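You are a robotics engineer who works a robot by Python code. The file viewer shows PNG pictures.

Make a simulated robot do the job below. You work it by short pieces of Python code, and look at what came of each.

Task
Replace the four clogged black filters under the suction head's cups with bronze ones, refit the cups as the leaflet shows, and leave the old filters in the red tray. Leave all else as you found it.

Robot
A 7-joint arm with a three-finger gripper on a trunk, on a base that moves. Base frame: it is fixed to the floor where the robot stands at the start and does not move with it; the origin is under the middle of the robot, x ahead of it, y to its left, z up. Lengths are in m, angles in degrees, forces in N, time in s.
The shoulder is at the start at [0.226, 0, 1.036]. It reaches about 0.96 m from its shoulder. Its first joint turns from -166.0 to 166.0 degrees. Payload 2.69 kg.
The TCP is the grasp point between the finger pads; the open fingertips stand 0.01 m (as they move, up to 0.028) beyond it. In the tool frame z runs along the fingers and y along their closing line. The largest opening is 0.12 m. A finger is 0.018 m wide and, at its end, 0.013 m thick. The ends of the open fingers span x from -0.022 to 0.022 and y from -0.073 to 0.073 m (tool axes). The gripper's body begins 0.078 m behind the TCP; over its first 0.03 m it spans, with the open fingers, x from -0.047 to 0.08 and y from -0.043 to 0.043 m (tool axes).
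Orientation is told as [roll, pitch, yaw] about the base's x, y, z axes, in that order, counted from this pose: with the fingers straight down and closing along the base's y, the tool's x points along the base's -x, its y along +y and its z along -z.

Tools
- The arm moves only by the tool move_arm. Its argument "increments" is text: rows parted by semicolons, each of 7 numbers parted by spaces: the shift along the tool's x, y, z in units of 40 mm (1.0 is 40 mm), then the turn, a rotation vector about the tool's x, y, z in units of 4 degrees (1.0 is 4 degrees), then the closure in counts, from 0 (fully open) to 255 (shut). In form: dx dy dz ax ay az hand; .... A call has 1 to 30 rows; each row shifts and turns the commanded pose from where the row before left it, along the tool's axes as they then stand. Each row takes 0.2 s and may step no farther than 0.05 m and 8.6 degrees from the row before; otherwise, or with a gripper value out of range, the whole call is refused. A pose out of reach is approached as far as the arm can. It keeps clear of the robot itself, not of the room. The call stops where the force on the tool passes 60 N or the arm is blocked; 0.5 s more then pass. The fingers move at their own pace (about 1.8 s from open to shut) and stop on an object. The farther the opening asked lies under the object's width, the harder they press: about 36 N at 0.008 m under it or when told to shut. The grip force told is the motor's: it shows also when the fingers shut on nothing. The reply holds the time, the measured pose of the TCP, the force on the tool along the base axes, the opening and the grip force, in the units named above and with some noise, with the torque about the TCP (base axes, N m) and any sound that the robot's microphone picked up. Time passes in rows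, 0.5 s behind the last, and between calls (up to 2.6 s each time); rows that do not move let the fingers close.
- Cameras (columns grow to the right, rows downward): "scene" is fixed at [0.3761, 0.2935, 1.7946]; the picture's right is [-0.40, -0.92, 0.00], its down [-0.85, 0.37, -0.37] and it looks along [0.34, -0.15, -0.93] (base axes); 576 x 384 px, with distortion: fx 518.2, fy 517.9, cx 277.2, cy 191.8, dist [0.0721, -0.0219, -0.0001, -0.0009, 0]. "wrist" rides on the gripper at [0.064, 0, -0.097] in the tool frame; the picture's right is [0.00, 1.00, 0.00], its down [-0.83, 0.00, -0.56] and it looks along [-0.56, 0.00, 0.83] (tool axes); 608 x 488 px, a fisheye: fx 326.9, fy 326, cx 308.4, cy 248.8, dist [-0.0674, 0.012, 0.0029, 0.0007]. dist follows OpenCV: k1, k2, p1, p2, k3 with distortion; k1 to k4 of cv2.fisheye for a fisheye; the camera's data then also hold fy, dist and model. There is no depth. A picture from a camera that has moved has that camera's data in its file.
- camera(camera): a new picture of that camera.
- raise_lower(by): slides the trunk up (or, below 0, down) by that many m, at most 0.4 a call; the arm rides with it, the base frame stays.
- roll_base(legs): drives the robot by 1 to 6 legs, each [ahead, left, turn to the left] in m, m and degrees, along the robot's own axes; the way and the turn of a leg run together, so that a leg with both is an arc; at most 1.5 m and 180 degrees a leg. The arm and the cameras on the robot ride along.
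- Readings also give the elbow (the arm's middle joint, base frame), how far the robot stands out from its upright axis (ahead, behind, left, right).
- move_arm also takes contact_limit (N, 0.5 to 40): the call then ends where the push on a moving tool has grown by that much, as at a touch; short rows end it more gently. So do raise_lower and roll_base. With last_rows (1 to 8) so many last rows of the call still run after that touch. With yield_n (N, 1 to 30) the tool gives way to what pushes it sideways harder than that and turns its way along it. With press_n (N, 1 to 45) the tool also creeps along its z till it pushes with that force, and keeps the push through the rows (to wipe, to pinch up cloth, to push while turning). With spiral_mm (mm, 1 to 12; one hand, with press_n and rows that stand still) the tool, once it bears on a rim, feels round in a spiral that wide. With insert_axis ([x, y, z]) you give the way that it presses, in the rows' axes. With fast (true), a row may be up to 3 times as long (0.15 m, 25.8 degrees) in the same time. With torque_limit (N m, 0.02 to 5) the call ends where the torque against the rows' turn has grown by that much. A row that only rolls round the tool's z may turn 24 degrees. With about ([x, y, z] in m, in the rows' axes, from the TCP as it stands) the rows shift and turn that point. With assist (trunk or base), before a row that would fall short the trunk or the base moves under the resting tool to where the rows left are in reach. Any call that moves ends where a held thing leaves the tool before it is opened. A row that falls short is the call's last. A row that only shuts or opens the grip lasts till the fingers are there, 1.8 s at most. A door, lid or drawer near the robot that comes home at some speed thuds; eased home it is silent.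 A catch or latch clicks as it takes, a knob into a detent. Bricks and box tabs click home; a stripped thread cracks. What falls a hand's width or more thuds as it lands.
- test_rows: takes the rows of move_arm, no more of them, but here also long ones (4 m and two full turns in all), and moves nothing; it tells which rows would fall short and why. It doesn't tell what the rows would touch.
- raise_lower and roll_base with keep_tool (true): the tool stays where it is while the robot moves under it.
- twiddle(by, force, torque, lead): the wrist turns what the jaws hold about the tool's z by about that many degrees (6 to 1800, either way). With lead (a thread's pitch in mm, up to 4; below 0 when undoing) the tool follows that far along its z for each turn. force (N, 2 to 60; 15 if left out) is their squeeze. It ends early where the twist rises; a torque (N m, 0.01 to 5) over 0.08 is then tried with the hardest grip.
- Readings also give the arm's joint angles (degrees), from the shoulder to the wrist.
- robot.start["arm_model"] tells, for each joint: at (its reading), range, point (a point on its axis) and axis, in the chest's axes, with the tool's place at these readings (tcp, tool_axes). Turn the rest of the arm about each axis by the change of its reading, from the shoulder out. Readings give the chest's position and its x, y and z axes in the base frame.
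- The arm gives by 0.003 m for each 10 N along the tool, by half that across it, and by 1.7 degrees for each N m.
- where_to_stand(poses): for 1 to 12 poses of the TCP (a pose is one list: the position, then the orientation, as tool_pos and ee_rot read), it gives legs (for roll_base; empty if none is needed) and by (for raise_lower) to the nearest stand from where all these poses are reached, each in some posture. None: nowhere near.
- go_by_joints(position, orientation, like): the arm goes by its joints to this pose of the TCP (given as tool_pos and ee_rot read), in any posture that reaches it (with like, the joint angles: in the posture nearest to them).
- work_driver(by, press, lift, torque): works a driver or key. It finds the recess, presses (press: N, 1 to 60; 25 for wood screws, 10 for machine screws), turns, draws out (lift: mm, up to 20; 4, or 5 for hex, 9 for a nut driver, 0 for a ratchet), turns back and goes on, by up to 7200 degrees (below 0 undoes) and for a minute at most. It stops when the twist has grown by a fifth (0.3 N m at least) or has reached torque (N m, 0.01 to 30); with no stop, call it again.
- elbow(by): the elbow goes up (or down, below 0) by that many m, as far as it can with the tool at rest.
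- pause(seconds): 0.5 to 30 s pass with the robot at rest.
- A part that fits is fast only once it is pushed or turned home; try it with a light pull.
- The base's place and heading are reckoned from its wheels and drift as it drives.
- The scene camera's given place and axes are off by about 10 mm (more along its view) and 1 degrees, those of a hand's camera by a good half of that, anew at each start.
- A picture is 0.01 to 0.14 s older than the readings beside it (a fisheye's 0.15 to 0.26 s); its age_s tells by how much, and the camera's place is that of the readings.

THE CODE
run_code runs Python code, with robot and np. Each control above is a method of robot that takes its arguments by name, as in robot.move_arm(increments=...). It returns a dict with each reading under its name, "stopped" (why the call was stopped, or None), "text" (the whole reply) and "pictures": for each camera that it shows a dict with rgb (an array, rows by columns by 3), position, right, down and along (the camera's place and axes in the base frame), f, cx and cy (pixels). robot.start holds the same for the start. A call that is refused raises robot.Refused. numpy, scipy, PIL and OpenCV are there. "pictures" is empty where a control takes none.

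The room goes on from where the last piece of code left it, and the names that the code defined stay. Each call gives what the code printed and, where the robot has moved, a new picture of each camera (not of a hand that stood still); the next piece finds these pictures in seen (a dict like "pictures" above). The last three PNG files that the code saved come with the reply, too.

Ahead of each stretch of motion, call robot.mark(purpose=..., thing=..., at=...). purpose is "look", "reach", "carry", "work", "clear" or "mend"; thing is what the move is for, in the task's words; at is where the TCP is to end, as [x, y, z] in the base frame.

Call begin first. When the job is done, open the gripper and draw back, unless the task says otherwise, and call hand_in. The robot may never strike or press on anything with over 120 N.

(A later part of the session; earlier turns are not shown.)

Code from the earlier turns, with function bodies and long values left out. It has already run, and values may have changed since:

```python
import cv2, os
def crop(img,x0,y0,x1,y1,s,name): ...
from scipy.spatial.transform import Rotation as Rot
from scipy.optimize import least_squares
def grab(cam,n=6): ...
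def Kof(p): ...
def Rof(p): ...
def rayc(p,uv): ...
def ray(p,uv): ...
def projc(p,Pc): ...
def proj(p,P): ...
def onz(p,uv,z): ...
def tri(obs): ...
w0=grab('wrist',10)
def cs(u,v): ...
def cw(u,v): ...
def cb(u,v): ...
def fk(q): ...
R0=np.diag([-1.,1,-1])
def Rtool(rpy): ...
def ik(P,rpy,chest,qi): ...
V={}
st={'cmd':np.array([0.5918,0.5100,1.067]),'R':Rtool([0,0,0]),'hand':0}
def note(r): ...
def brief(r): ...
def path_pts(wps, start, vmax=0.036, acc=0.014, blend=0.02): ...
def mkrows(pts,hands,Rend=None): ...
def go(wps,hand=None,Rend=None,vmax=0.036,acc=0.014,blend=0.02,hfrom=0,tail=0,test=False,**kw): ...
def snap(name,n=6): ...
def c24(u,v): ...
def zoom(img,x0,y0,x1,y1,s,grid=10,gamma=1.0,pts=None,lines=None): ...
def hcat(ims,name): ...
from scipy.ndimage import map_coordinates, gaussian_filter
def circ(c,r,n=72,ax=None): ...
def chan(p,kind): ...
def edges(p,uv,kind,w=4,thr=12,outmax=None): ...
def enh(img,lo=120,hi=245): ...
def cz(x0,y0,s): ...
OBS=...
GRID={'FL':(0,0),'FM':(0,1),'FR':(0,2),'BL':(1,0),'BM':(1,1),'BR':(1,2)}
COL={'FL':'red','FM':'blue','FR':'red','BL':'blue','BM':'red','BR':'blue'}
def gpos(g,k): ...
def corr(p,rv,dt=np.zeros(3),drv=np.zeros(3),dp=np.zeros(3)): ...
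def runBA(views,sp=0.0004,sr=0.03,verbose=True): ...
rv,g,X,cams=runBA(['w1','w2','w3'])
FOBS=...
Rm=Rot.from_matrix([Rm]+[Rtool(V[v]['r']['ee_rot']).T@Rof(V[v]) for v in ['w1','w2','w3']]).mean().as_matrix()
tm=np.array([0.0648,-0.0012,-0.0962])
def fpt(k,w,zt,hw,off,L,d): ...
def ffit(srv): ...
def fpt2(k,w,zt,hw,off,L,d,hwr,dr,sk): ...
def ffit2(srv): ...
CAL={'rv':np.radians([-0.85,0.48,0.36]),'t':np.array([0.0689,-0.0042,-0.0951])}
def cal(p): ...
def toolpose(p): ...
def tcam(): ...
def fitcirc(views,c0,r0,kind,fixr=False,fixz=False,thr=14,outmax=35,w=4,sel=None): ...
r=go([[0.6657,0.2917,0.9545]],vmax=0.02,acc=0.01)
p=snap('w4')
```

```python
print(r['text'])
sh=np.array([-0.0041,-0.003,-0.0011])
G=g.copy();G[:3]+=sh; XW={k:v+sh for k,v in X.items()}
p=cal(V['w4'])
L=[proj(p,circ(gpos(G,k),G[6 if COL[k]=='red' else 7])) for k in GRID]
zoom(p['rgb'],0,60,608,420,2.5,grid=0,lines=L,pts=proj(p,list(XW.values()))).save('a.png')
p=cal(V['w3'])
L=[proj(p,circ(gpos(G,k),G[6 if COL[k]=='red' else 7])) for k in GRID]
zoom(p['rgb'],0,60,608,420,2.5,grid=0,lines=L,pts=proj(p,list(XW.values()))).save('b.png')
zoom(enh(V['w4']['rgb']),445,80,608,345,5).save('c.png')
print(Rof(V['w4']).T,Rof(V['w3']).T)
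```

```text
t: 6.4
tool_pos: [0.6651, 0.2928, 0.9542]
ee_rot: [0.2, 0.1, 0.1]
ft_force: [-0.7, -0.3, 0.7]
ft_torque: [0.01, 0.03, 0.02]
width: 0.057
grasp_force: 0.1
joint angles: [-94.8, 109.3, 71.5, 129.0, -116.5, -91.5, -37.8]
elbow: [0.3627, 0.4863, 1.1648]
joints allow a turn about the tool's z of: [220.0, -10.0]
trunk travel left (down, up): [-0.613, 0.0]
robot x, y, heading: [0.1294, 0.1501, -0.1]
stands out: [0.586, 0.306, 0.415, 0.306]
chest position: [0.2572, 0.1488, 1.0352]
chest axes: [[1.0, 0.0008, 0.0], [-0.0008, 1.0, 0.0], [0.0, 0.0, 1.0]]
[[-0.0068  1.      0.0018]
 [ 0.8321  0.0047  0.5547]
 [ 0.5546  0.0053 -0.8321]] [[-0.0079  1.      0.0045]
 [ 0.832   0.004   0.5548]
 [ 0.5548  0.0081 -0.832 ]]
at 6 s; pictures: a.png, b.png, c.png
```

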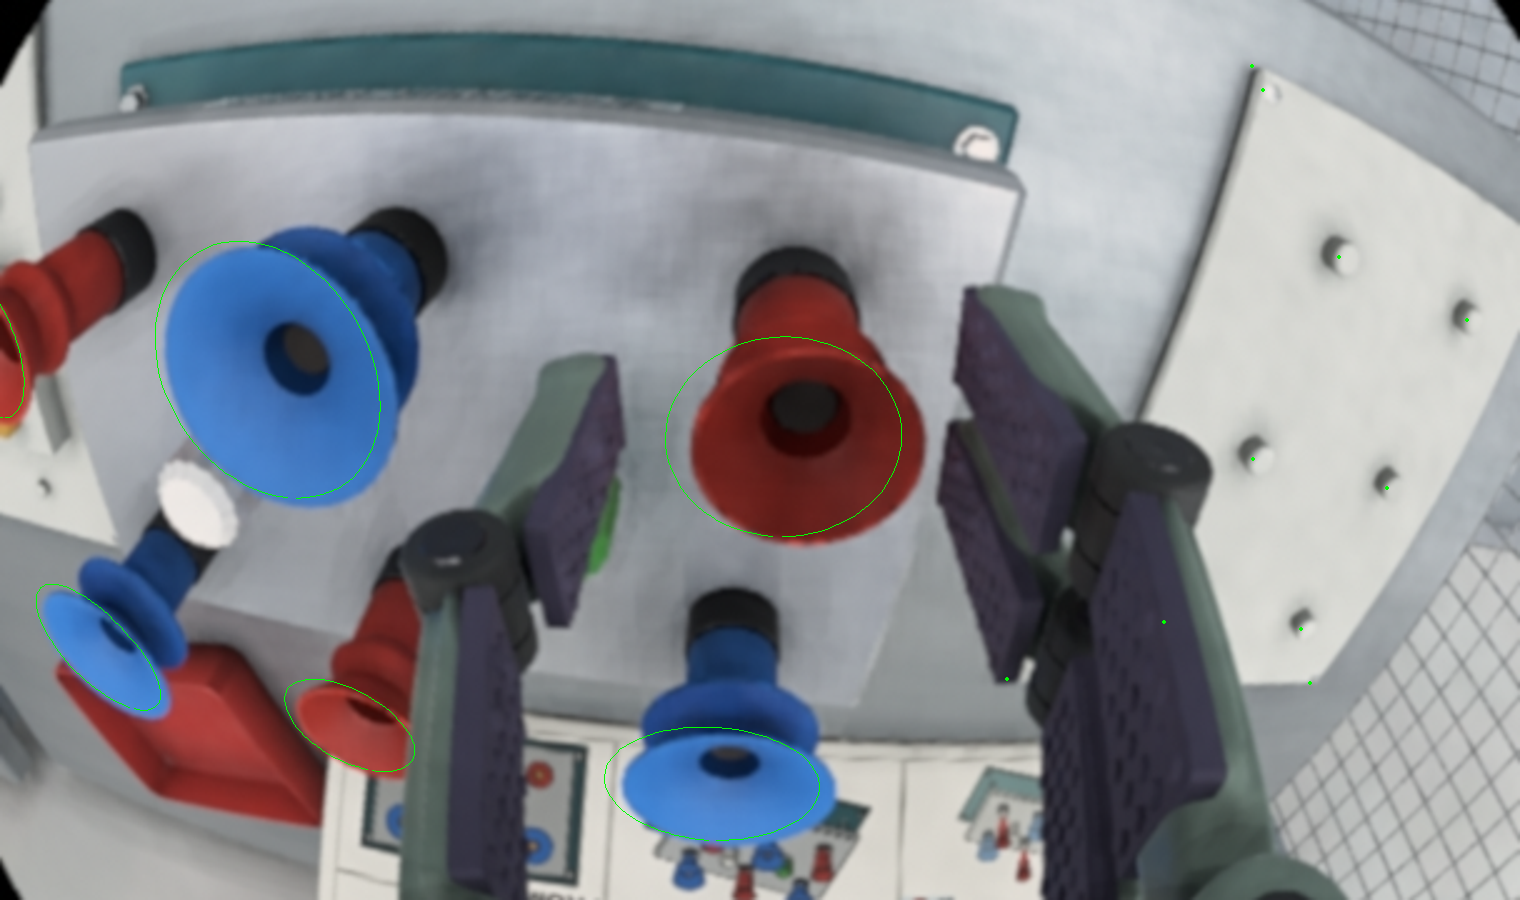

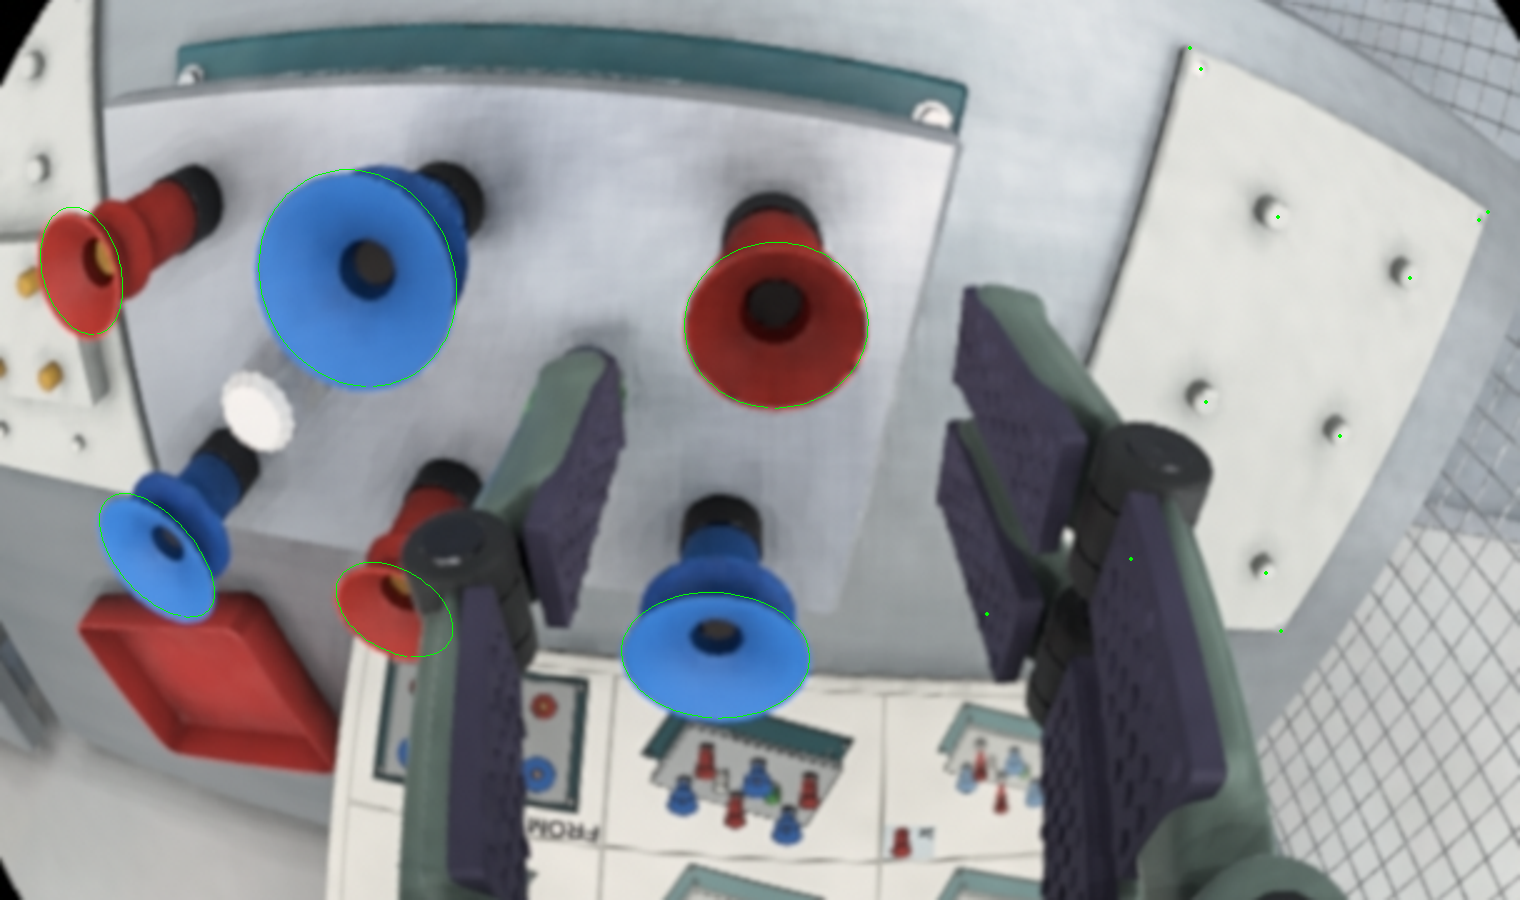

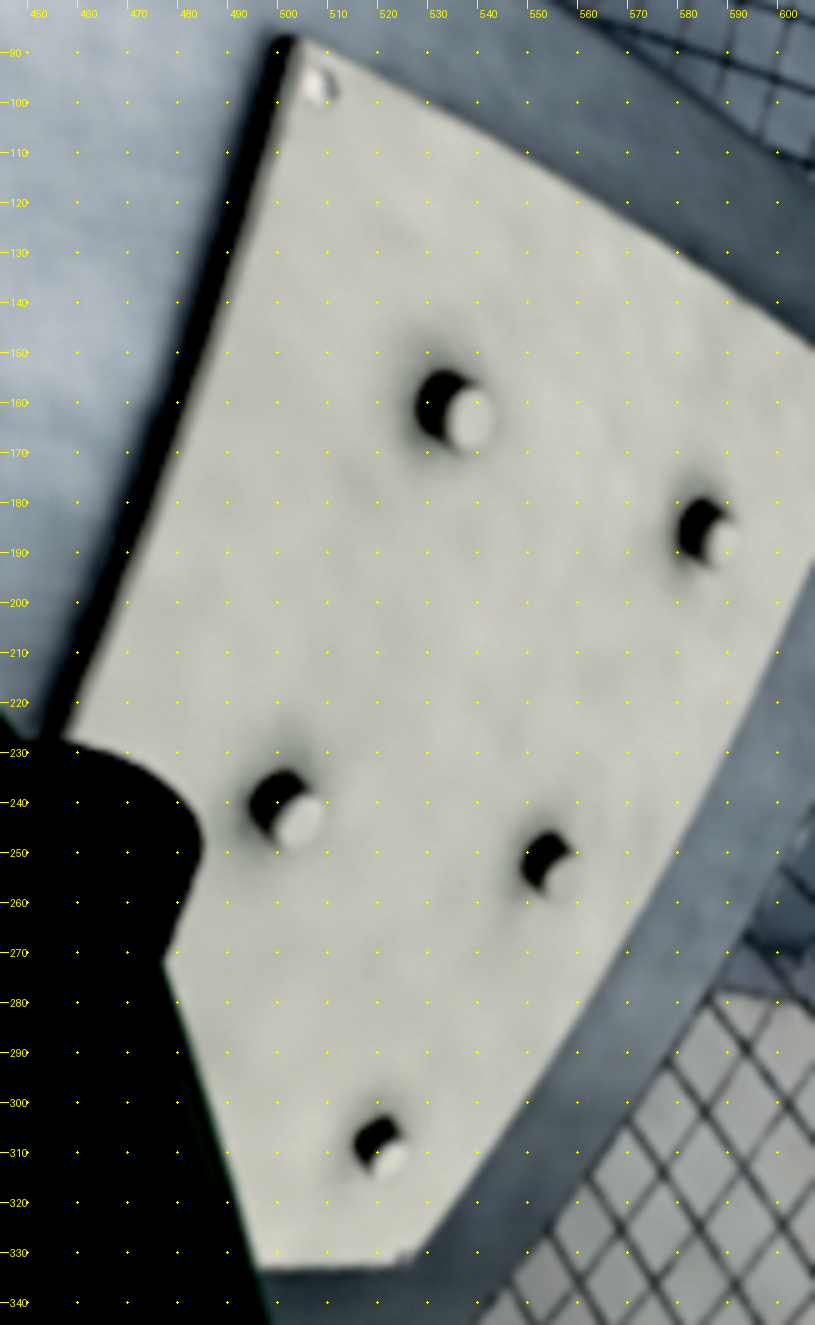

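```python
c=cz(445,80,5)
OBS['w4']={'pFR':c(470,418),'pFL':c(722,545),'pMR':c(298,822),'pML':c(560,880),'pBL':c(391,1158),'sFR':c(320,88),'cFR':c(300,36),'cBL':c(412,1265)}
def pnp(v,cupsel,d0=(0,0,0),obs=None,show=False,sr=1.0):
    p0=cal(V[v]);x=np.r_[0,0,0,d0].astype(float);obs=OBS.get(v,{}) if obs is None else obs
    for it in range(4):
        p=corr(p0,np.zeros(3),drv=x[:3],dp=x[3:]);E=[]
        for k in cupsel:
            C=circ(gpos(G,k),G[6 if COL[k]=='red' else 7])
            e=[t for t in edges(p,proj(p,C),COL[k],w=[7,4,2,2][it],thr=14,outmax=35) if 3<t[1][0]<604]
            if len(e)>8:E.append((C[[t[0] for t in e]],np.array([t[1] for t in e]),np.array([t[2] for t in e])))
        def f(x):
            p=corr(p0,np.zeros(3),drv=x[:3],dp=x[3:]);res=[np.sum((proj(p,C)-q)*n,1)/0.8 for C,q,n in E]
            res+=[(proj(p,XW[k])[0]-uv)/0.4 for k,uv in obs.items()]+[np.degrees(x[:3])/sr]
            return np.concatenate(res)
        s=least_squares(f,x,loss='soft_l1',x_scale=0.001);x=s.x
    p=corr(p0,np.zeros(3),drv=x[:3],dp=x[3:]);Rt=Rof(p)@Rof(tcam()).T;pt=p['position']-Rt@CAL['t']
    print(v,'true tcp',pt,'rpy',Rot.from_matrix(Rt@R0.T).as_euler('xyz',degrees=True).round(2),'minus cam-read mm',((pt-toolpose(V[v])[0])*1000).round(1),'drv',np.degrees(x[:3]).round(2),'rms',s.fun.std().round(2),len(s.fun))
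    return p,pt,Rt
pnp('w1',['FL','FM','BM','BR']);pnp('w2',list(GRID));pnp('w3',list(GRID));p,pt,Rt=pnp('w4',list(GRID),d0=(0,-0.003,0))
print(Rt.T@(gpos(G,'FL')-pt))
for v in ['w1','w2','w3','w4']:
    r=V[v]['r'];q=np.array(r['joint angles']);a,b,_=fk(q);print(q,a+r['chest position'],r['tool_pos'],toolpose(V[v])[0],r['chest position'])
print(fitcirc([dict(tcam(),rgb=V['w4']['rgb'])],[0,0.003,0.01],0.0181,'red',fixr=True))
```

```text
w1 true tcp [0.5919 0.5095 1.0675] rpy [ 0.07  0.03 -0.11] minus cam-read mm [-0.2 -0.   0.5] drv [ 0.04 -0.07 -0.22] rms 0.29 212
w2 true tcp [0.6403 0.391  1.0293] rpy [ 0.29  0.15 -0.07] minus cam-read mm [-0.5  0.1 -0. ] drv [ 0.16  0.1  -0.14] rms 0.38 257
w3 true tcp [0.6679 0.2932 0.9953] rpy [ 0.4   0.19 -0.1 ] minus cam-read mm [ 0.1 -0.  -0.9] drv [ 0.16  0.12 -0.25] rms 0.4 331
w4 true tcp [0.6666 0.2891 0.9532] rpy [ 0.13  0.02 -0.09] minus cam-read mm [-0.8 -3.7 -1.3] drv [ 0.04 -0.05 -0.18] rms 0.47 292
[0.001  0.0028 0.0086]
[-111.9  108.    63.3  102.4 -114.8 -110.5    0.7] [0.5915 0.5095 1.0683] [0.5911, 0.5103, 1.0677] [0.5921 0.5096 1.067 ] [0.2564, 0.1489, 1.0372]
[-105.5  111.4   65.1  116.9 -120.6 -100.7  -19.1] [0.641  0.3896 1.029 ] [0.641, 0.3908, 1.0289] [0.6408 0.3909 1.0294] [0.2573, 0.1487, 1.0351]
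[ -94.5  111.8   66.6  125.1 -121.1  -95.2  -36.7] [0.6681 0.2914 0.996 ] [0.6676, 0.2924, 0.9961] [0.6679 0.2932 0.9962] [0.2573, 0.1488, 1.0348]
[ -94.8  109.3   71.5  129.  -116.5  -91.5  -37.8] [0.6657 0.2916 0.9539] [0.6651, 0.2928, 0.9542] [0.6674 0.2928 0.9545] [0.2572, 0.1488, 1.0352]
(array([0.0006, 0.0028, 0.009 , 0.0181]), np.float64(0.36), 57)
at 6 s; pictures: none, as the robot has not moved
```

```python
def tview(v): return dict(tcam(),rgb=V[v]['rgb'])
def nudge(d,hand=None,n=1,tail=0,**kw):
    pts=[st['cmd']+np.array(d,float)*(i+1)/n for i in range(n)]
    h=st['hand'] if hand is None else hand
    rows,p,R=mkrows(pts,[h]*n);rows+=['0 0 0 0 0 0 %d'%h]*tail
    r=note(robot.move_arm(increments='; '.join(rows),**kw));st.update(cmd=p,R=R,hand=h)
    if r['stopped']: st['cmd']=np.array(r['tool_pos'])
    brief(r);return r
r=nudge([-0.0007,0.0026,0],hand=160)
snap('w5');print(r['joint angles'])
print(fitcirc([tview('w5')],[0,0.001,0.009],0.0181,'red',fixr=True))
pnp('w5',list(GRID),d0=(0,-0.002,0));print(st['cmd'],toolpose(V['w5'])[0])
```

```text
t 7.2 | tool_pos [0.6639, 0.2948, 0.9545] | ee_rot [0.2, 0.0, 0.1] | ft_force [-0.3, -0.9, 0.4] | ft_torque [0.04, -0.02, -0.01] | width 0.0448 | grasp_force 0.1 | stopped None
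    ["joints allow a turn about the tool's z of: [210.0, -10.0]"]
[-95.1, 109.1, 71.5, 128.9, -116.3, -91.7, -37.3]
(array([-0.0002, -0.0005,  0.0083,  0.0181]), np.float64(0.35), 58)
w5 true tcp [0.6659 0.2924 0.9524] rpy [ 0.16 -0.02 -0.1 ] minus cam-read mm [ 0.4 -4.1 -1.9] drv [ 0.13 -0.09 -0.14] rms 0.44 280
[0.665  0.2943 0.9545] [0.6655 0.2965 0.9543]
at 7 s; pictures: scene, wrist
```

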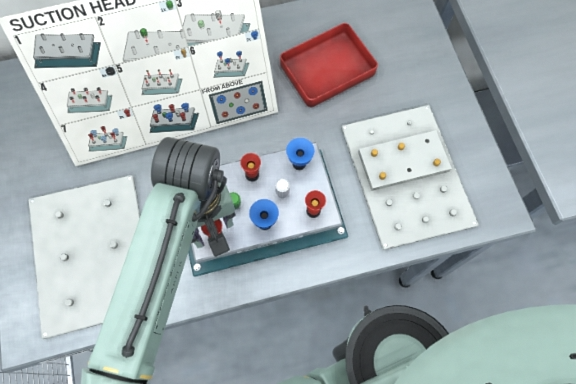

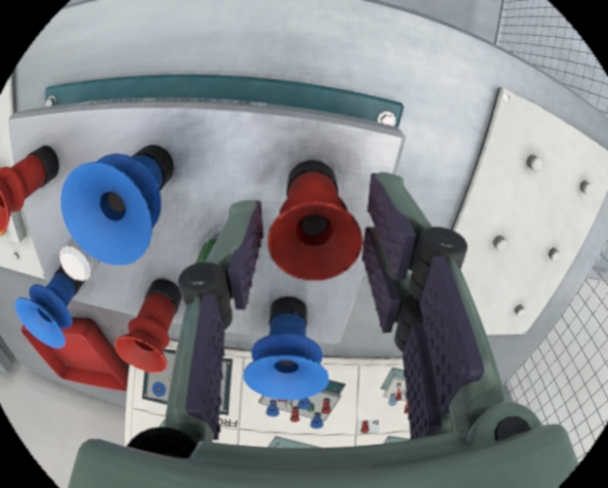

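```python
r=nudge([0,0,0],hand=205,tail=2)
snap('w6')
print(fitcirc([tview('w6')],[0,0.0,0.009],0.0181,'red',fixr=True))
pnp('w6',list(GRID),d0=(0,-0.003,0));print(st['cmd'],toolpose(V['w6'])[0])
zoom(V['w6']['rgb'],200,130,440,350,5,grid=0).save('a.png')
```

```text
t 8.6 | tool_pos [0.665, 0.2948, 0.9546] | ee_rot [0.0, 0.1, 0.0] | ft_force [0.5, -3.4, 0.6] | ft_torque [-0.07, -0.01, -0.08] | width 0.0338 | grasp_force 30.5 | stopped None
    ['mean force: [0.2, -2.03, -0.06]', "joints allow a turn about the tool's z of: [210.0, -10.0]"]
(array([0.0006, 0.0004, 0.0076, 0.0181]), np.float64(0.53), 33)
w6 true tcp [0.666  0.2916 0.9523] rpy [ 0.04 -0.02 -0.24] minus cam-read mm [ 0.7 -4.7 -2. ] drv [ 0.01  0.09 -0.13] rms 0.39 253
[0.665  0.2943 0.9545] [0.6654 0.2963 0.9543]
at 9 s; pictures: scene, wrist, a.png
```

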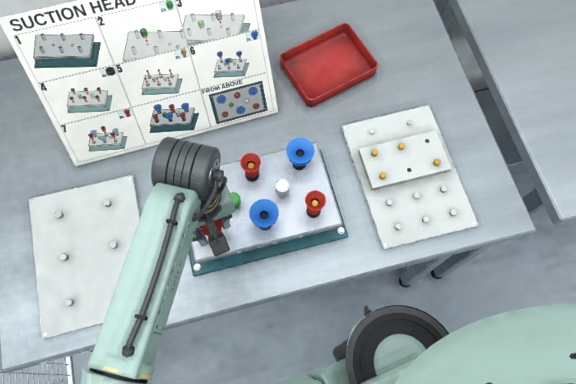

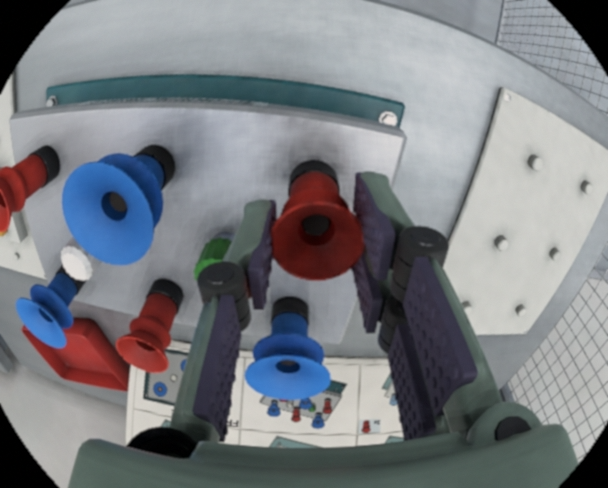

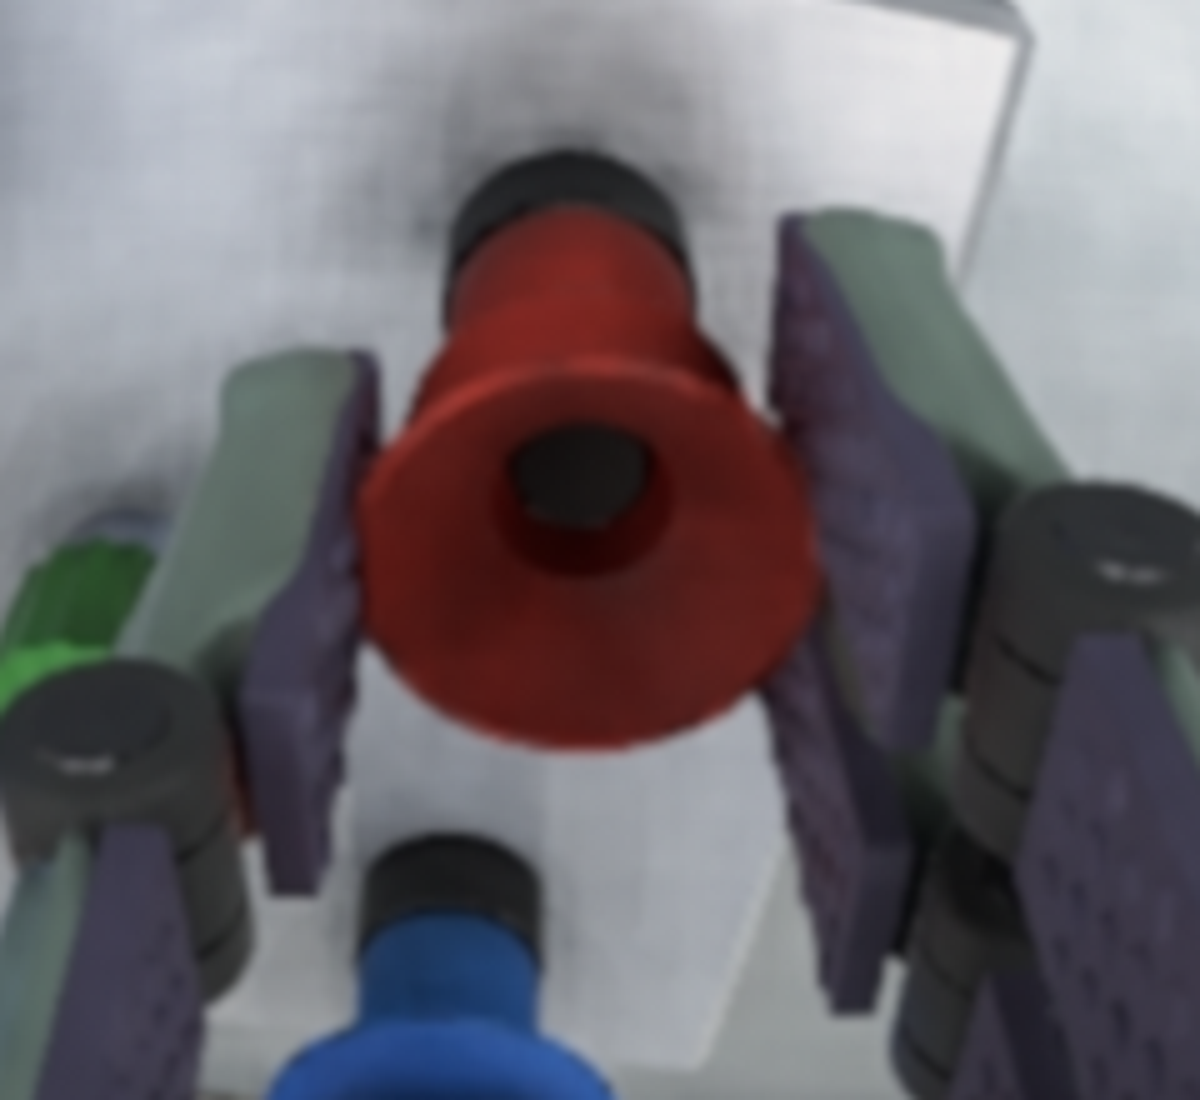

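```python
robot.mark(purpose='work',thing='red cup, front left: pull it off',at=[0.665,0.294,1.01])
r=nudge([0,-0.0004,0.010],n=4,hand=215)
snap('w7')
print(fitcirc([tview('w7')],[0,0.0,0.009],0.0181,'red',fixr=True))
pnp('w7',['FM','FR','BL','BM','BR'],d0=(0,-0.002,0));print(st['cmd'],toolpose(V['w7'])[0],r['joint angles'])
zoom(V['w7']['rgb'],200,130,440,350,5,grid=0).save('a.png')
```

```text
t 9.8 | tool_pos [0.6644, 0.2961, 0.9655] | ee_rot [0.1, 0.1, 0.1] | ft_force [0.4, -0.1, 0.1] | ft_torque [0.0, -0.01, 0.0] | width 0.0338 | grasp_force 30.6 | stopped None
    ["joints allow a turn about the tool's z of: [210.0, -10.0]", 'heard: pop']
(array([0.0002, 0.0002, 0.008 , 0.0181]), np.float64(0.42), 30)
w7 true tcp [0.6663 0.2919 0.9621] rpy [ 0.09  0.   -0.07] minus cam-read mm [ 1.8 -3.2 -3.4] drv [-0.01 -0.02 -0.1 ] rms 0.37 232
[0.665  0.2939 0.9645] [0.6645 0.2951 0.9655] [-95.0, 109.6, 70.1, 128.1, -117.5, -92.7, -37.2]
at 10 s; pictures: scene, wrist, a.png
```

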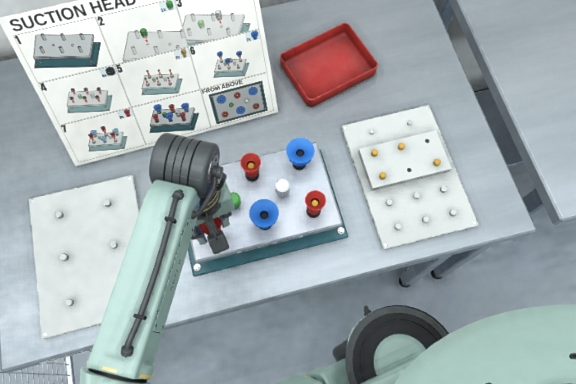

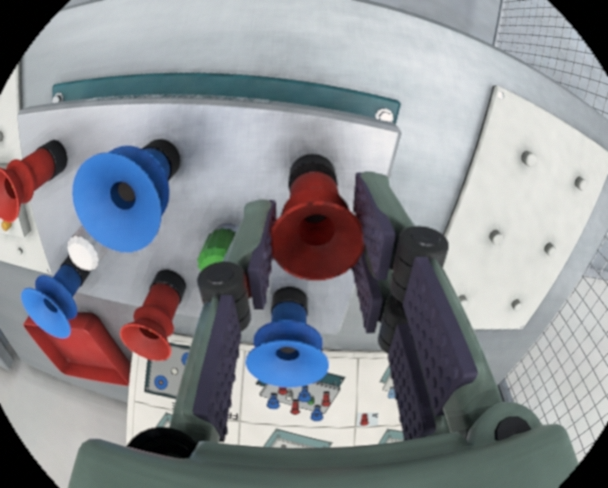

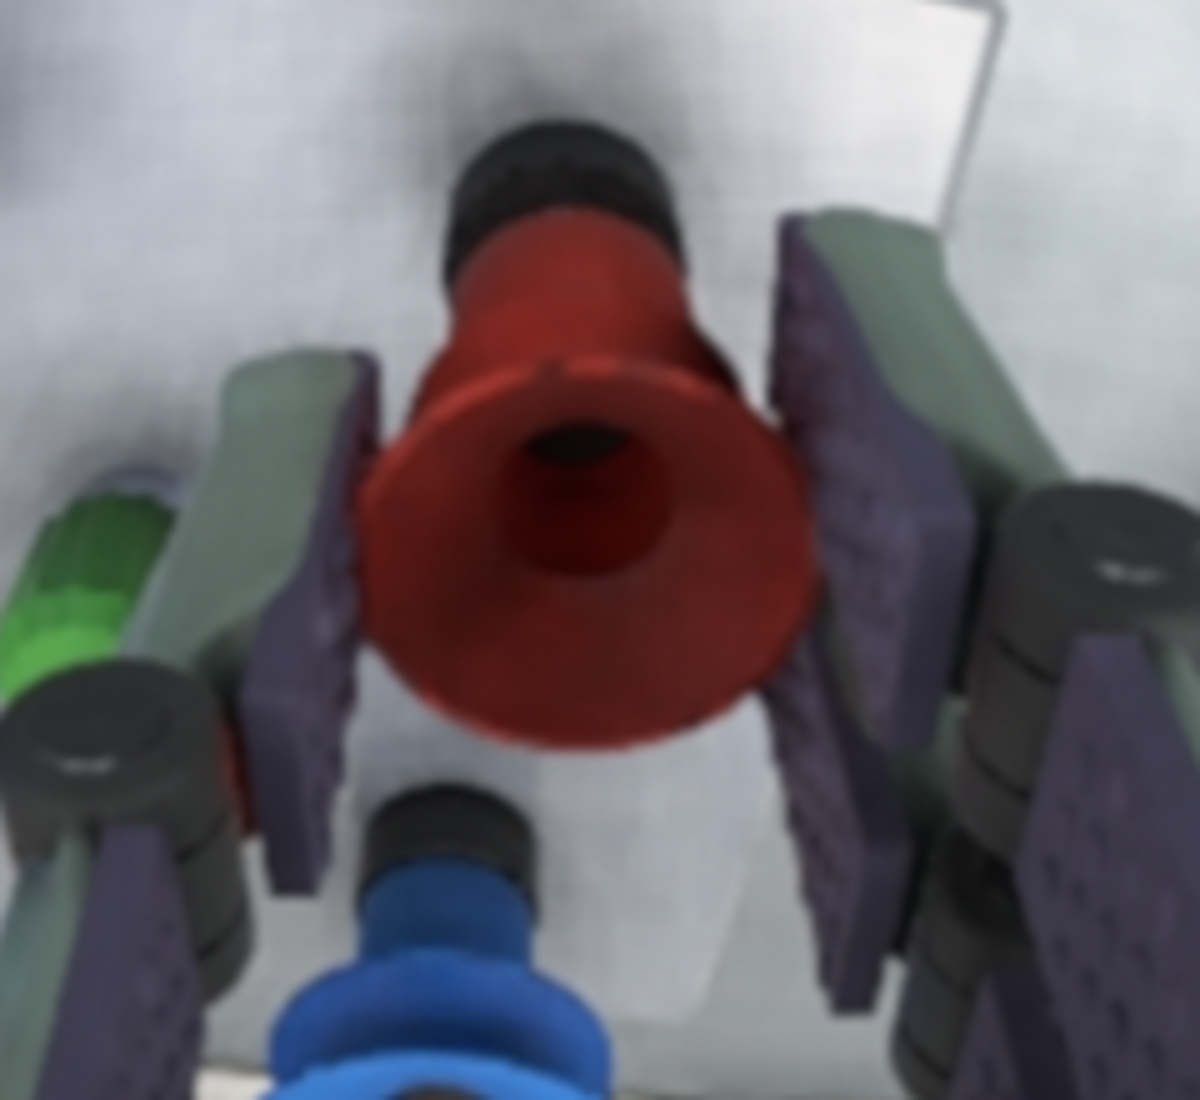

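```python
def onx(p,uv,x):
    d=ray(p,uv);return p['position']+d*(x-p['position'][0])/d[0]
T6=tview('w6')
for rr in (0.011,0.012):
    print('neck bottom',onx(T6,(313.1,170.5),rr+0.0004),'ring bottom',onx(T6,(313.3,159.5),rr+0.0014))
r=go([st['cmd']+[0,0,0.048]],vmax=0.016,acc=0.008)
snap('w8')
print(fitcirc([tview('w8')],[0,0.0,0.008],0.0181,'red',fixr=True))
p,pt,Rt=pnp('w8',['FM','FR','BL','BM','BR'],d0=(0,-0.002,0));print(st['cmd'],toolpose(V['w8'])[0],r['joint angles'])
zoom(V['w8']['rgb'],200,90,440,310,5,grid=10).save('a.png')
```

```text
neck bottom [0.0114 0.     0.0563] ring bottom [0.0124 0.0005 0.0706]
neck bottom [ 0.0124 -0.0001  0.0537] ring bottom [0.0134 0.0004 0.0676]
t 11.2 | tool_pos [0.6653, 0.2939, 1.012] | ee_rot [0.0, 0.2, 0.1] | ft_force [0.2, 0.3, -0.1] | ft_torque [0.0, -0.01, -0.03] | width 0.0338 | grasp_force 30.8 | stopped None
    ["joints allow a turn about the tool's z of: [210.0, 0.0]"]
(array([0.0007, 0.0003, 0.0072, 0.0181]), np.float64(0.5), 31)
w8 true tcp [0.6662 0.2906 1.011 ] rpy [ 0.2   0.06 -0.1 ] minus cam-read mm [-0.1 -1.9 -1.4] drv [ 0.22  0.05 -0.08] rms 0.32 264
[0.665  0.2939 1.0125] [0.6663 0.2924 1.0124] [-94.2, 110.9, 64.2, 124.0, -121.8, -98.0, -36.9]
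at 11 s; pictures: scene, wrist, a.png
```

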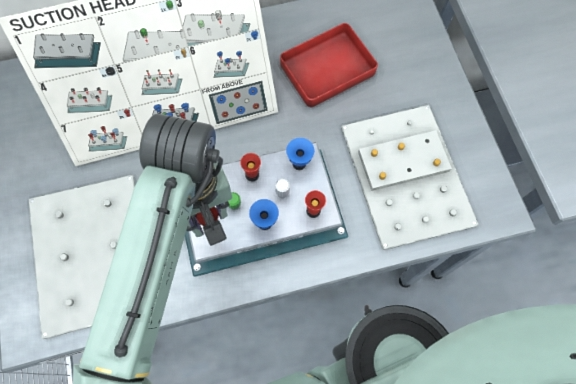

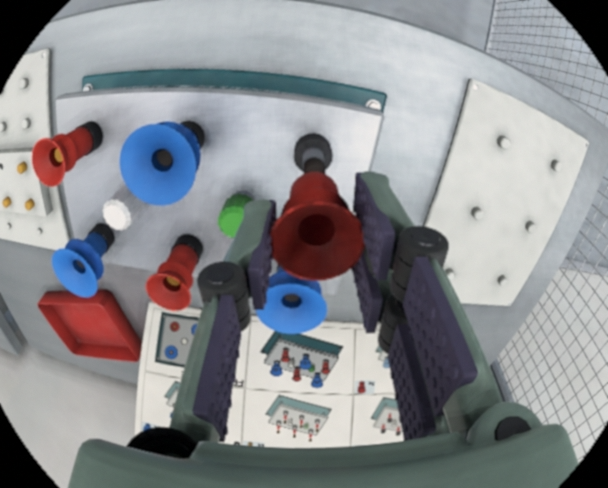

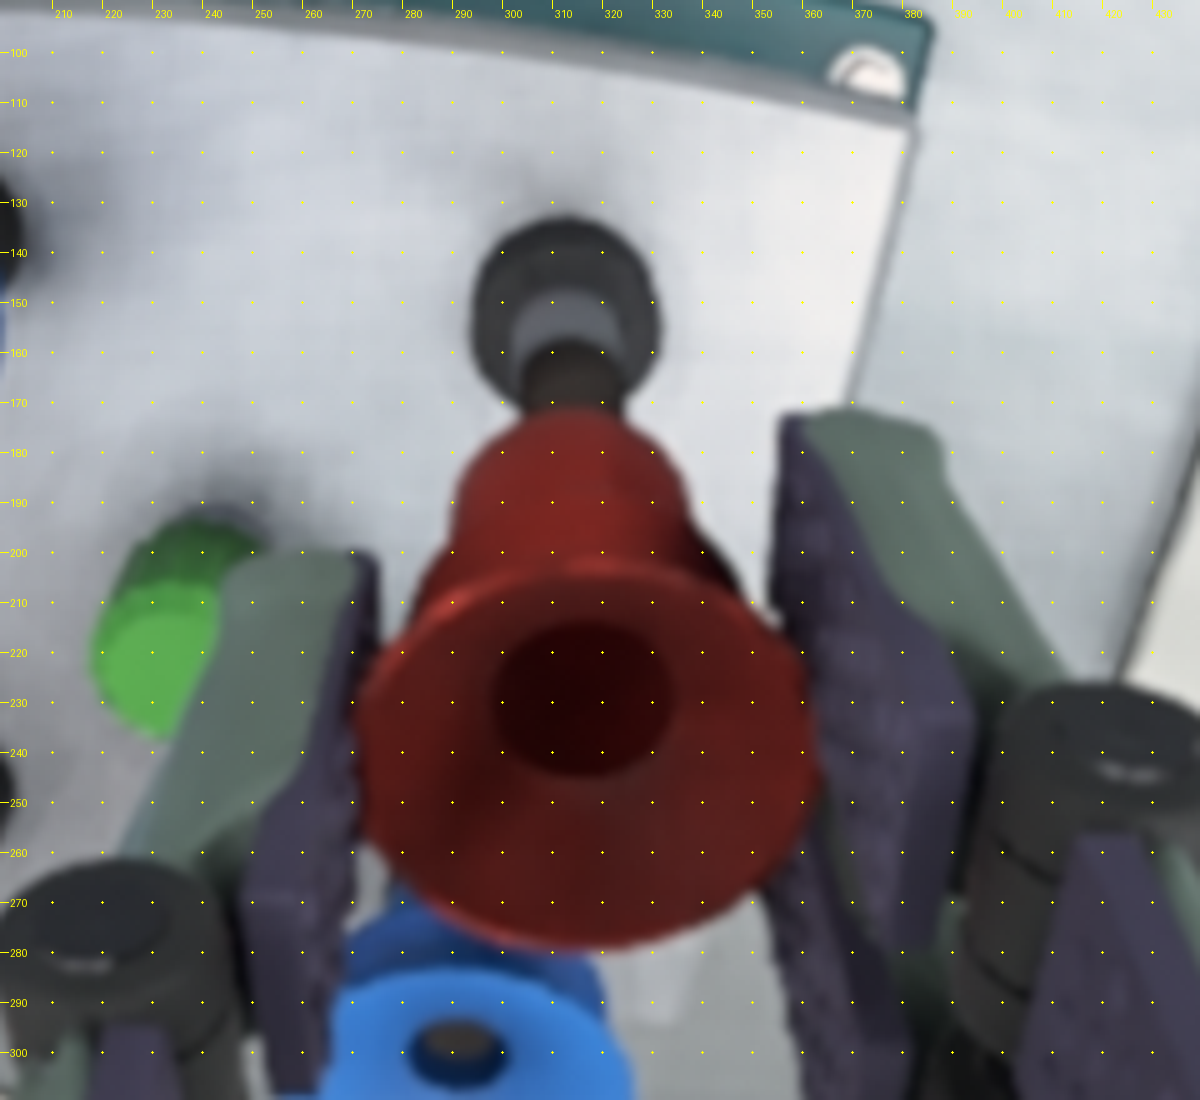

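```python
print(XW)
P=XW['pFL']
robot.mark(purpose='carry',thing='red cup to a parking peg',at=[P[0],P[1],0.877])
r=go([[0.670,0.47,1.0],[P[0],P[1]+0.001,0.935],[P[0],P[1]+0.001,0.903]],blend=0.05)
snap('w9');print(st['cmd'],toolpose(V['w9'])[0],r['joint angles'])
p=cal(V['w9'])
zoom(p['rgb'],0,0,608,420,2.5,grid=0,pts=proj(p,list(XW.values()))).save('a.png')
zoom(V['w9']['rgb'],260,110,370,220,10,grid=10,pts=proj(p,list(XW.values()))).save('b.png')
```

```text
{'cBL': array([0.9012, 0.597 , 0.8203]), 'cBR': array([0.8684, 0.3977, 0.8203]), 'cFL': array([0.6321, 0.6411, 0.8202]), 'cFR': array([0.6006, 0.4421, 0.8202]), 'pBL': array([0.8421, 0.5502, 0.8307]), 'pBR': array([0.8272, 0.4603, 0.8307]), 'pFL': array([0.6731, 0.5779, 0.8306]), 'pFR': array([0.6587, 0.488 , 0.8306]), 'pML': array([0.7577, 0.5636, 0.8307]), 'pMR': array([0.7431, 0.474 , 0.8306]), 'sFL': array([0.6371, 0.6325, 0.8223]), 'sFR': array([0.608 , 0.4467, 0.8223])}
t 14.0 | tool_pos [0.672, 0.5805, 0.904] | ee_rot [0.1, 0.1, 0.1] | ft_force [0.8, -0.2, 0.3] | ft_torque [-0.01, -0.02, 0.0] | width 0.0338 | grasp_force 30.7 | stopped None
    ["joints allow a turn about the tool's z of: [160.0, -180.0]"]
[0.6731 0.5789 0.903 ] [0.673  0.5813 0.903 ] [-101.3, 98.5, 83.0, 93.9, -98.9, -96.3, 6.4]
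at 14 s; pictures: scene, wrist, a.png, b.png
```

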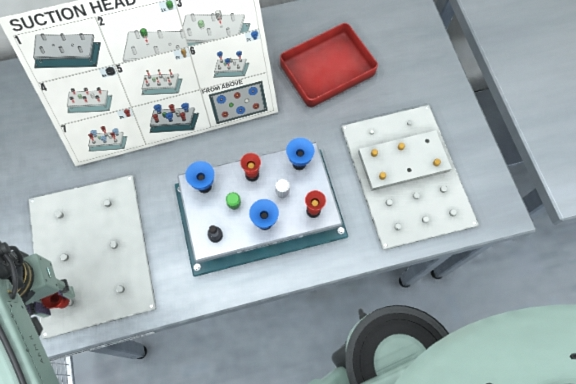

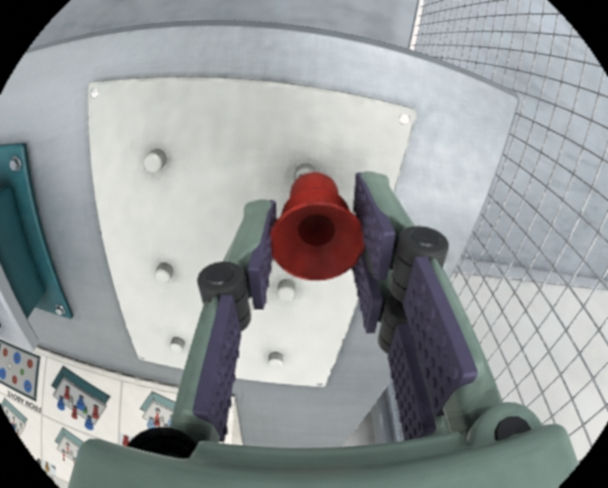

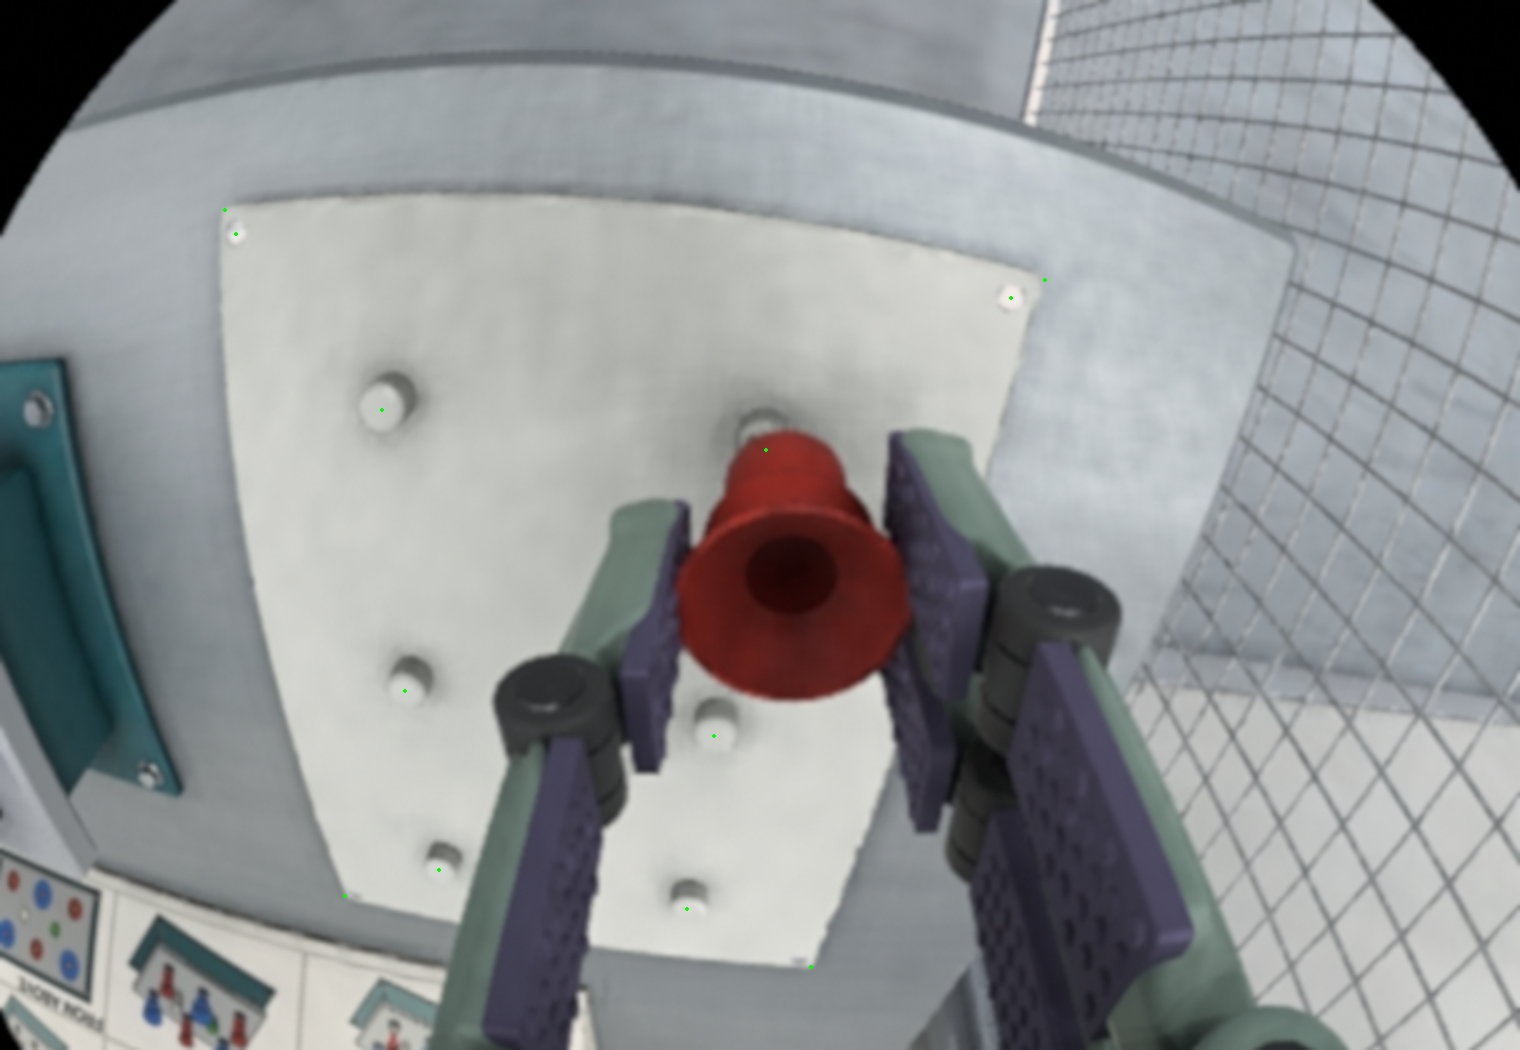

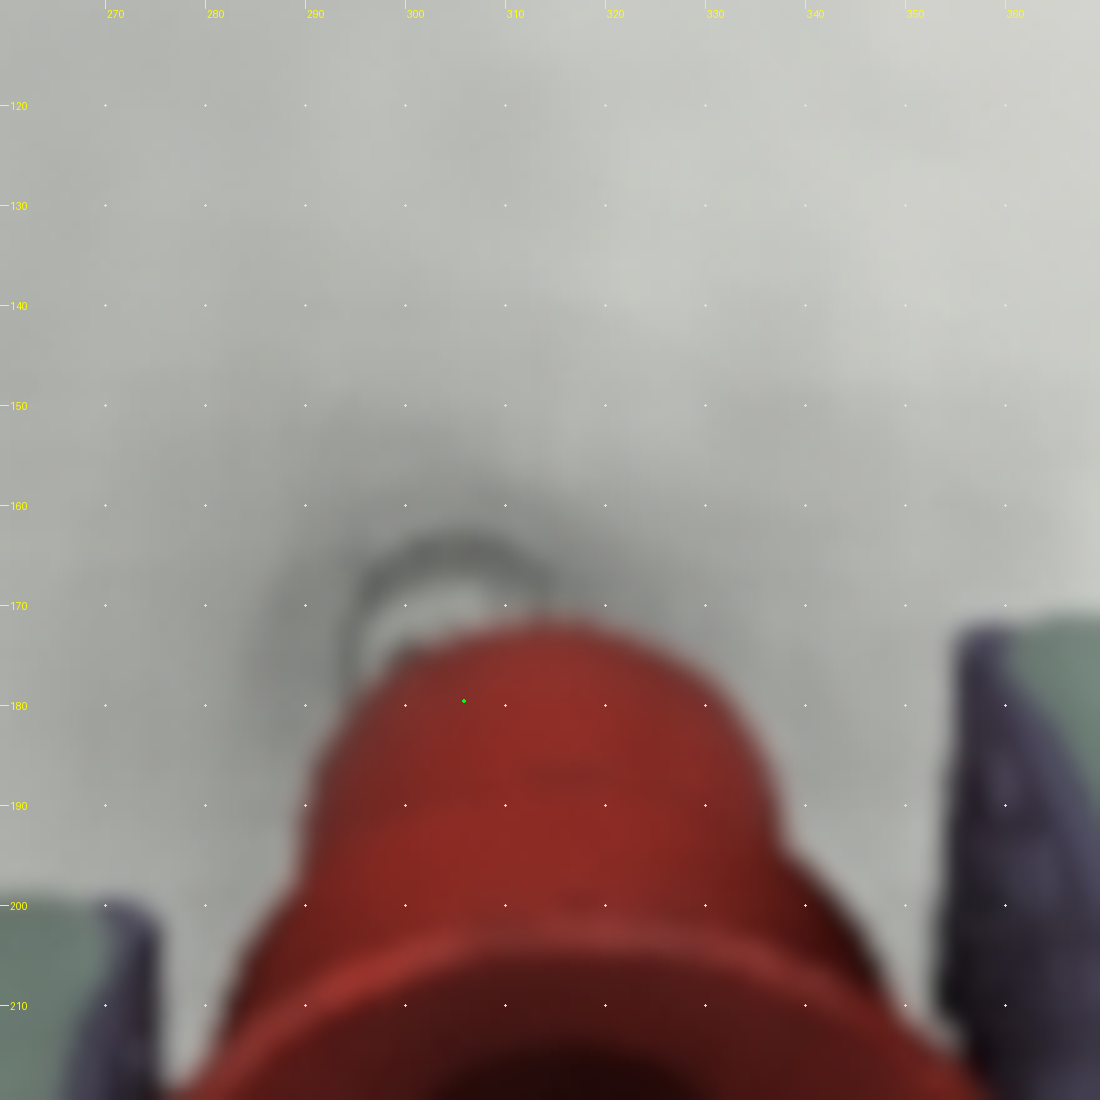

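```python
def seg_edges(p,P,Pin,kind,w,thr,inmin=None,outmax=None,inmax=None,outmin=None):
    # P: 3D points on an edge as (n,2,3) [point, point+tangent]; Pin: a 3D point on the high side
    I=chan(p,kind);uv=proj(p,P[:,0]);tg=proj(p,P[:,1])-uv;n=np.c_[tg[:,1],-tg[:,0]];n/=np.linalg.norm(n,axis=1)[:,None]
    n*=-np.sign(np.sum(n*(proj(p,Pin)-uv),1))[:,None]
    s=np.arange(-w-3,w+3.01,0.25);out=[]
    for i,(q,d) in enumerate(zip(uv,n)):
        if not(6<q[0]<601 and 6<q[1]<436) or np.hypot(q[0]-308,q[1]-249)>335: continue
        if MASK is not None and MASK[int(q[1]),int(q[0])]: continue
        xy=q+np.outer(s,d);v=map_coordinates(I,[xy[:,1],xy[:,0]],order=1,mode='nearest');g=-np.gradient(gaussian_filter(v,2),s)
        k=12+np.argmax(g[12:-12])
        if g[k]<thr or k==12 or k==len(s)-13: continue
        if inmin is not None and v[k-10]<inmin: continue
        if outmax is not None and v[k+10]>outmax: continue
        if outmin is not None and v[k+10]<outmin: continue
        lo,hi=max(k-8,0),min(k+9,len(s));ww=np.clip(g[lo:hi]-0.3*g[k],0,None);so=(ww*s[lo:hi]).sum()/ww.sum()
        out.append((i,q+so*d,d))
    return out
def tipz(w): return np.interp(w,[0,0.03,0.057,0.092,0.12],[0.027,0.028,0.027,0.0206,0.010])
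def gmask(w,held=None,grow=5):
    M=np.zeros((488,608),np.uint8);T=tcam();zt=tipz(w)
    def hull(P):
        P=np.array(P);Q=np.concatenate([a+(b-a)*np.linspace(0,1,5)[:,None] for a in P for b in P])
        cv2.fillConvexPoly(M,cv2.convexHull(proj(T,Q).astype(np.int32)),1)
    for sg,hx in((-1,0.009),(1,0.022)):
        hull([[x,sg*(w/2+y),z] for x in(-hx,hx) for y,z in((0,zt),(0.013,zt),(0,zt-0.047),(0.016,zt-0.047))])
        hull([[x,sg*y,z] for x in(-hx-0.003,hx+0.003) for y,z in((w/2+0.002,zt-0.046),(w/2+0.02,zt-0.046),(w/2+0.02,zt-0.06),(0.018,-0.08),(0.04,-0.08))])
    if held is not None:
        for r_,z0,z1 in held: hull(np.r_[circ([0,0,z0],r_,10),circ([0,0,z1],r_,10)])
    return cv2.dilate(M,np.ones((2*grow+1,2*grow+1),np.uint8))
def lineF(a,b,inside,n=30,**kw):
    t=np.linspace(0.04,0.96,n)[:,None];P=a+(b-a)*t;d=(b-a)/np.linalg.norm(b-a)
    nin=inside-a-d*((inside-a)@d);nin/=np.linalg.norm(nin)
    return dict(P=np.stack([P,P+d*0.001],1),Pin=P+nin*0.002,**kw)
def arcF(c,r,a0=0,a1=360,n=36,**kw):
    t=np.radians(np.linspace(a0,a1,n,endpoint=(a1-a0)<360));u=np.c_[np.cos(t),np.sin(t),0*t];P=c+r*u
    return dict(P=np.stack([P,P+np.c_[-np.sin(t),np.cos(t),0*t]*0.0005],1),Pin=c+u*(r-0.001),**kw)
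def nearang(c,p): d=p['position']-c;return np.degrees(np.arctan2(d[1],d[0]))
def boardF(p):
    C=[XW[k] for k in('cFR','cFL','cBL','cBR')];m=np.mean(C,0)
    return [lineF(C[i],C[(i+1)%4],m,kind='light',thr=5,inmin=150) for i in range(4)]
def pose(v,feat,held=None,d0=(0,0,0),ws=(7,4,2,2),sr=0.5,show=None,quiet=False):
    global MASK
    MASK=gmask(V[v]['r']['width'],held);p0=cal(V[v]);x=np.r_[0,0,0,d0].astype(float)
    for w in ws:
        p=corr(p0,np.zeros(3),drv=x[:3],dp=x[3:]);E=[]
        for F in feat(p):
            e=seg_edges(p,w=w,**F)
            if len(e)>3:E.append((F['P'][[t[0] for t in e],0],np.array([t[1] for t in e]),np.array([t[2] for t in e])))
        C,q,n=[np.concatenate([e[i] for e in E]) for i in range(3)]
        def f(x):
            p=corr(p0,np.zeros(3),drv=x[:3],dp=x[3:]);return np.r_[np.sum((proj(p,C)-q)*n,1)/0.5,np.degrees(x[:3])/sr]
        s=least_squares(f,x,loss='soft_l1' if w>2 else 'cauchy',x_scale=0.001);x=s.x
    p=corr(p0,np.zeros(3),drv=x[:3],dp=x[3:]);Rt=Rof(p)@Rof(tcam()).T;pt=p['position']-Rt@CAL['t']
    V[v]['fix']=(p,pt,Rt)
    if not quiet: print(v,'tcp',pt,'rpy',Rot.from_matrix(Rt@R0.T).as_euler('xyz',degrees=True).round(2),'-cmd',((pt-st['cmd'])*1000).round(1),'-read',((pt-toolpose(V[v])[0])*1000).round(1),'med px',(np.median(np.abs(s.fun))*0.5).round(2),len(s.fun))
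    if show:
        im=p['rgb'].copy();im[MASK>0]=im[MASK>0]*0.8;zoom(im,0,30,608,440,2,grid=0,pts=q).save(show)
    return p,pt,Rt
HELD={'red':[(0.018,0.006,0.010),(0.012,0.01,0.057)],'blue':[(0.025,0.006,0.010),(0.021,0.02,0.03),(0.012,0.01,0.057)]}
p,pt,Rt=pose('w9',boardF,HELD['red'],show='a.png')
print(Rt.T@(XW['pFL']-pt))
L=[proj(p,circ(XW[k],0.006)) for k in XW if k[0]=='p']+[proj(p,circ(XW[k]-[0,0,0.0104],0.006)) for k in XW if k[0]=='p']
zoom(enh(p['rgb'],90,240),130,135,345,380,5,grid=0,lines=L).save('b.png')
```

```text
w9 tcp [0.6735 0.5828 0.9009] rpy [-0.61 -0.27  0.01] -cmd [ 0.4  3.9 -2.1] -read [ 0.5  1.6 -2.1] med px 0.11 84
[ 0.0007 -0.0041  0.0703]
at 14 s; pictures: a.png, b.png
```

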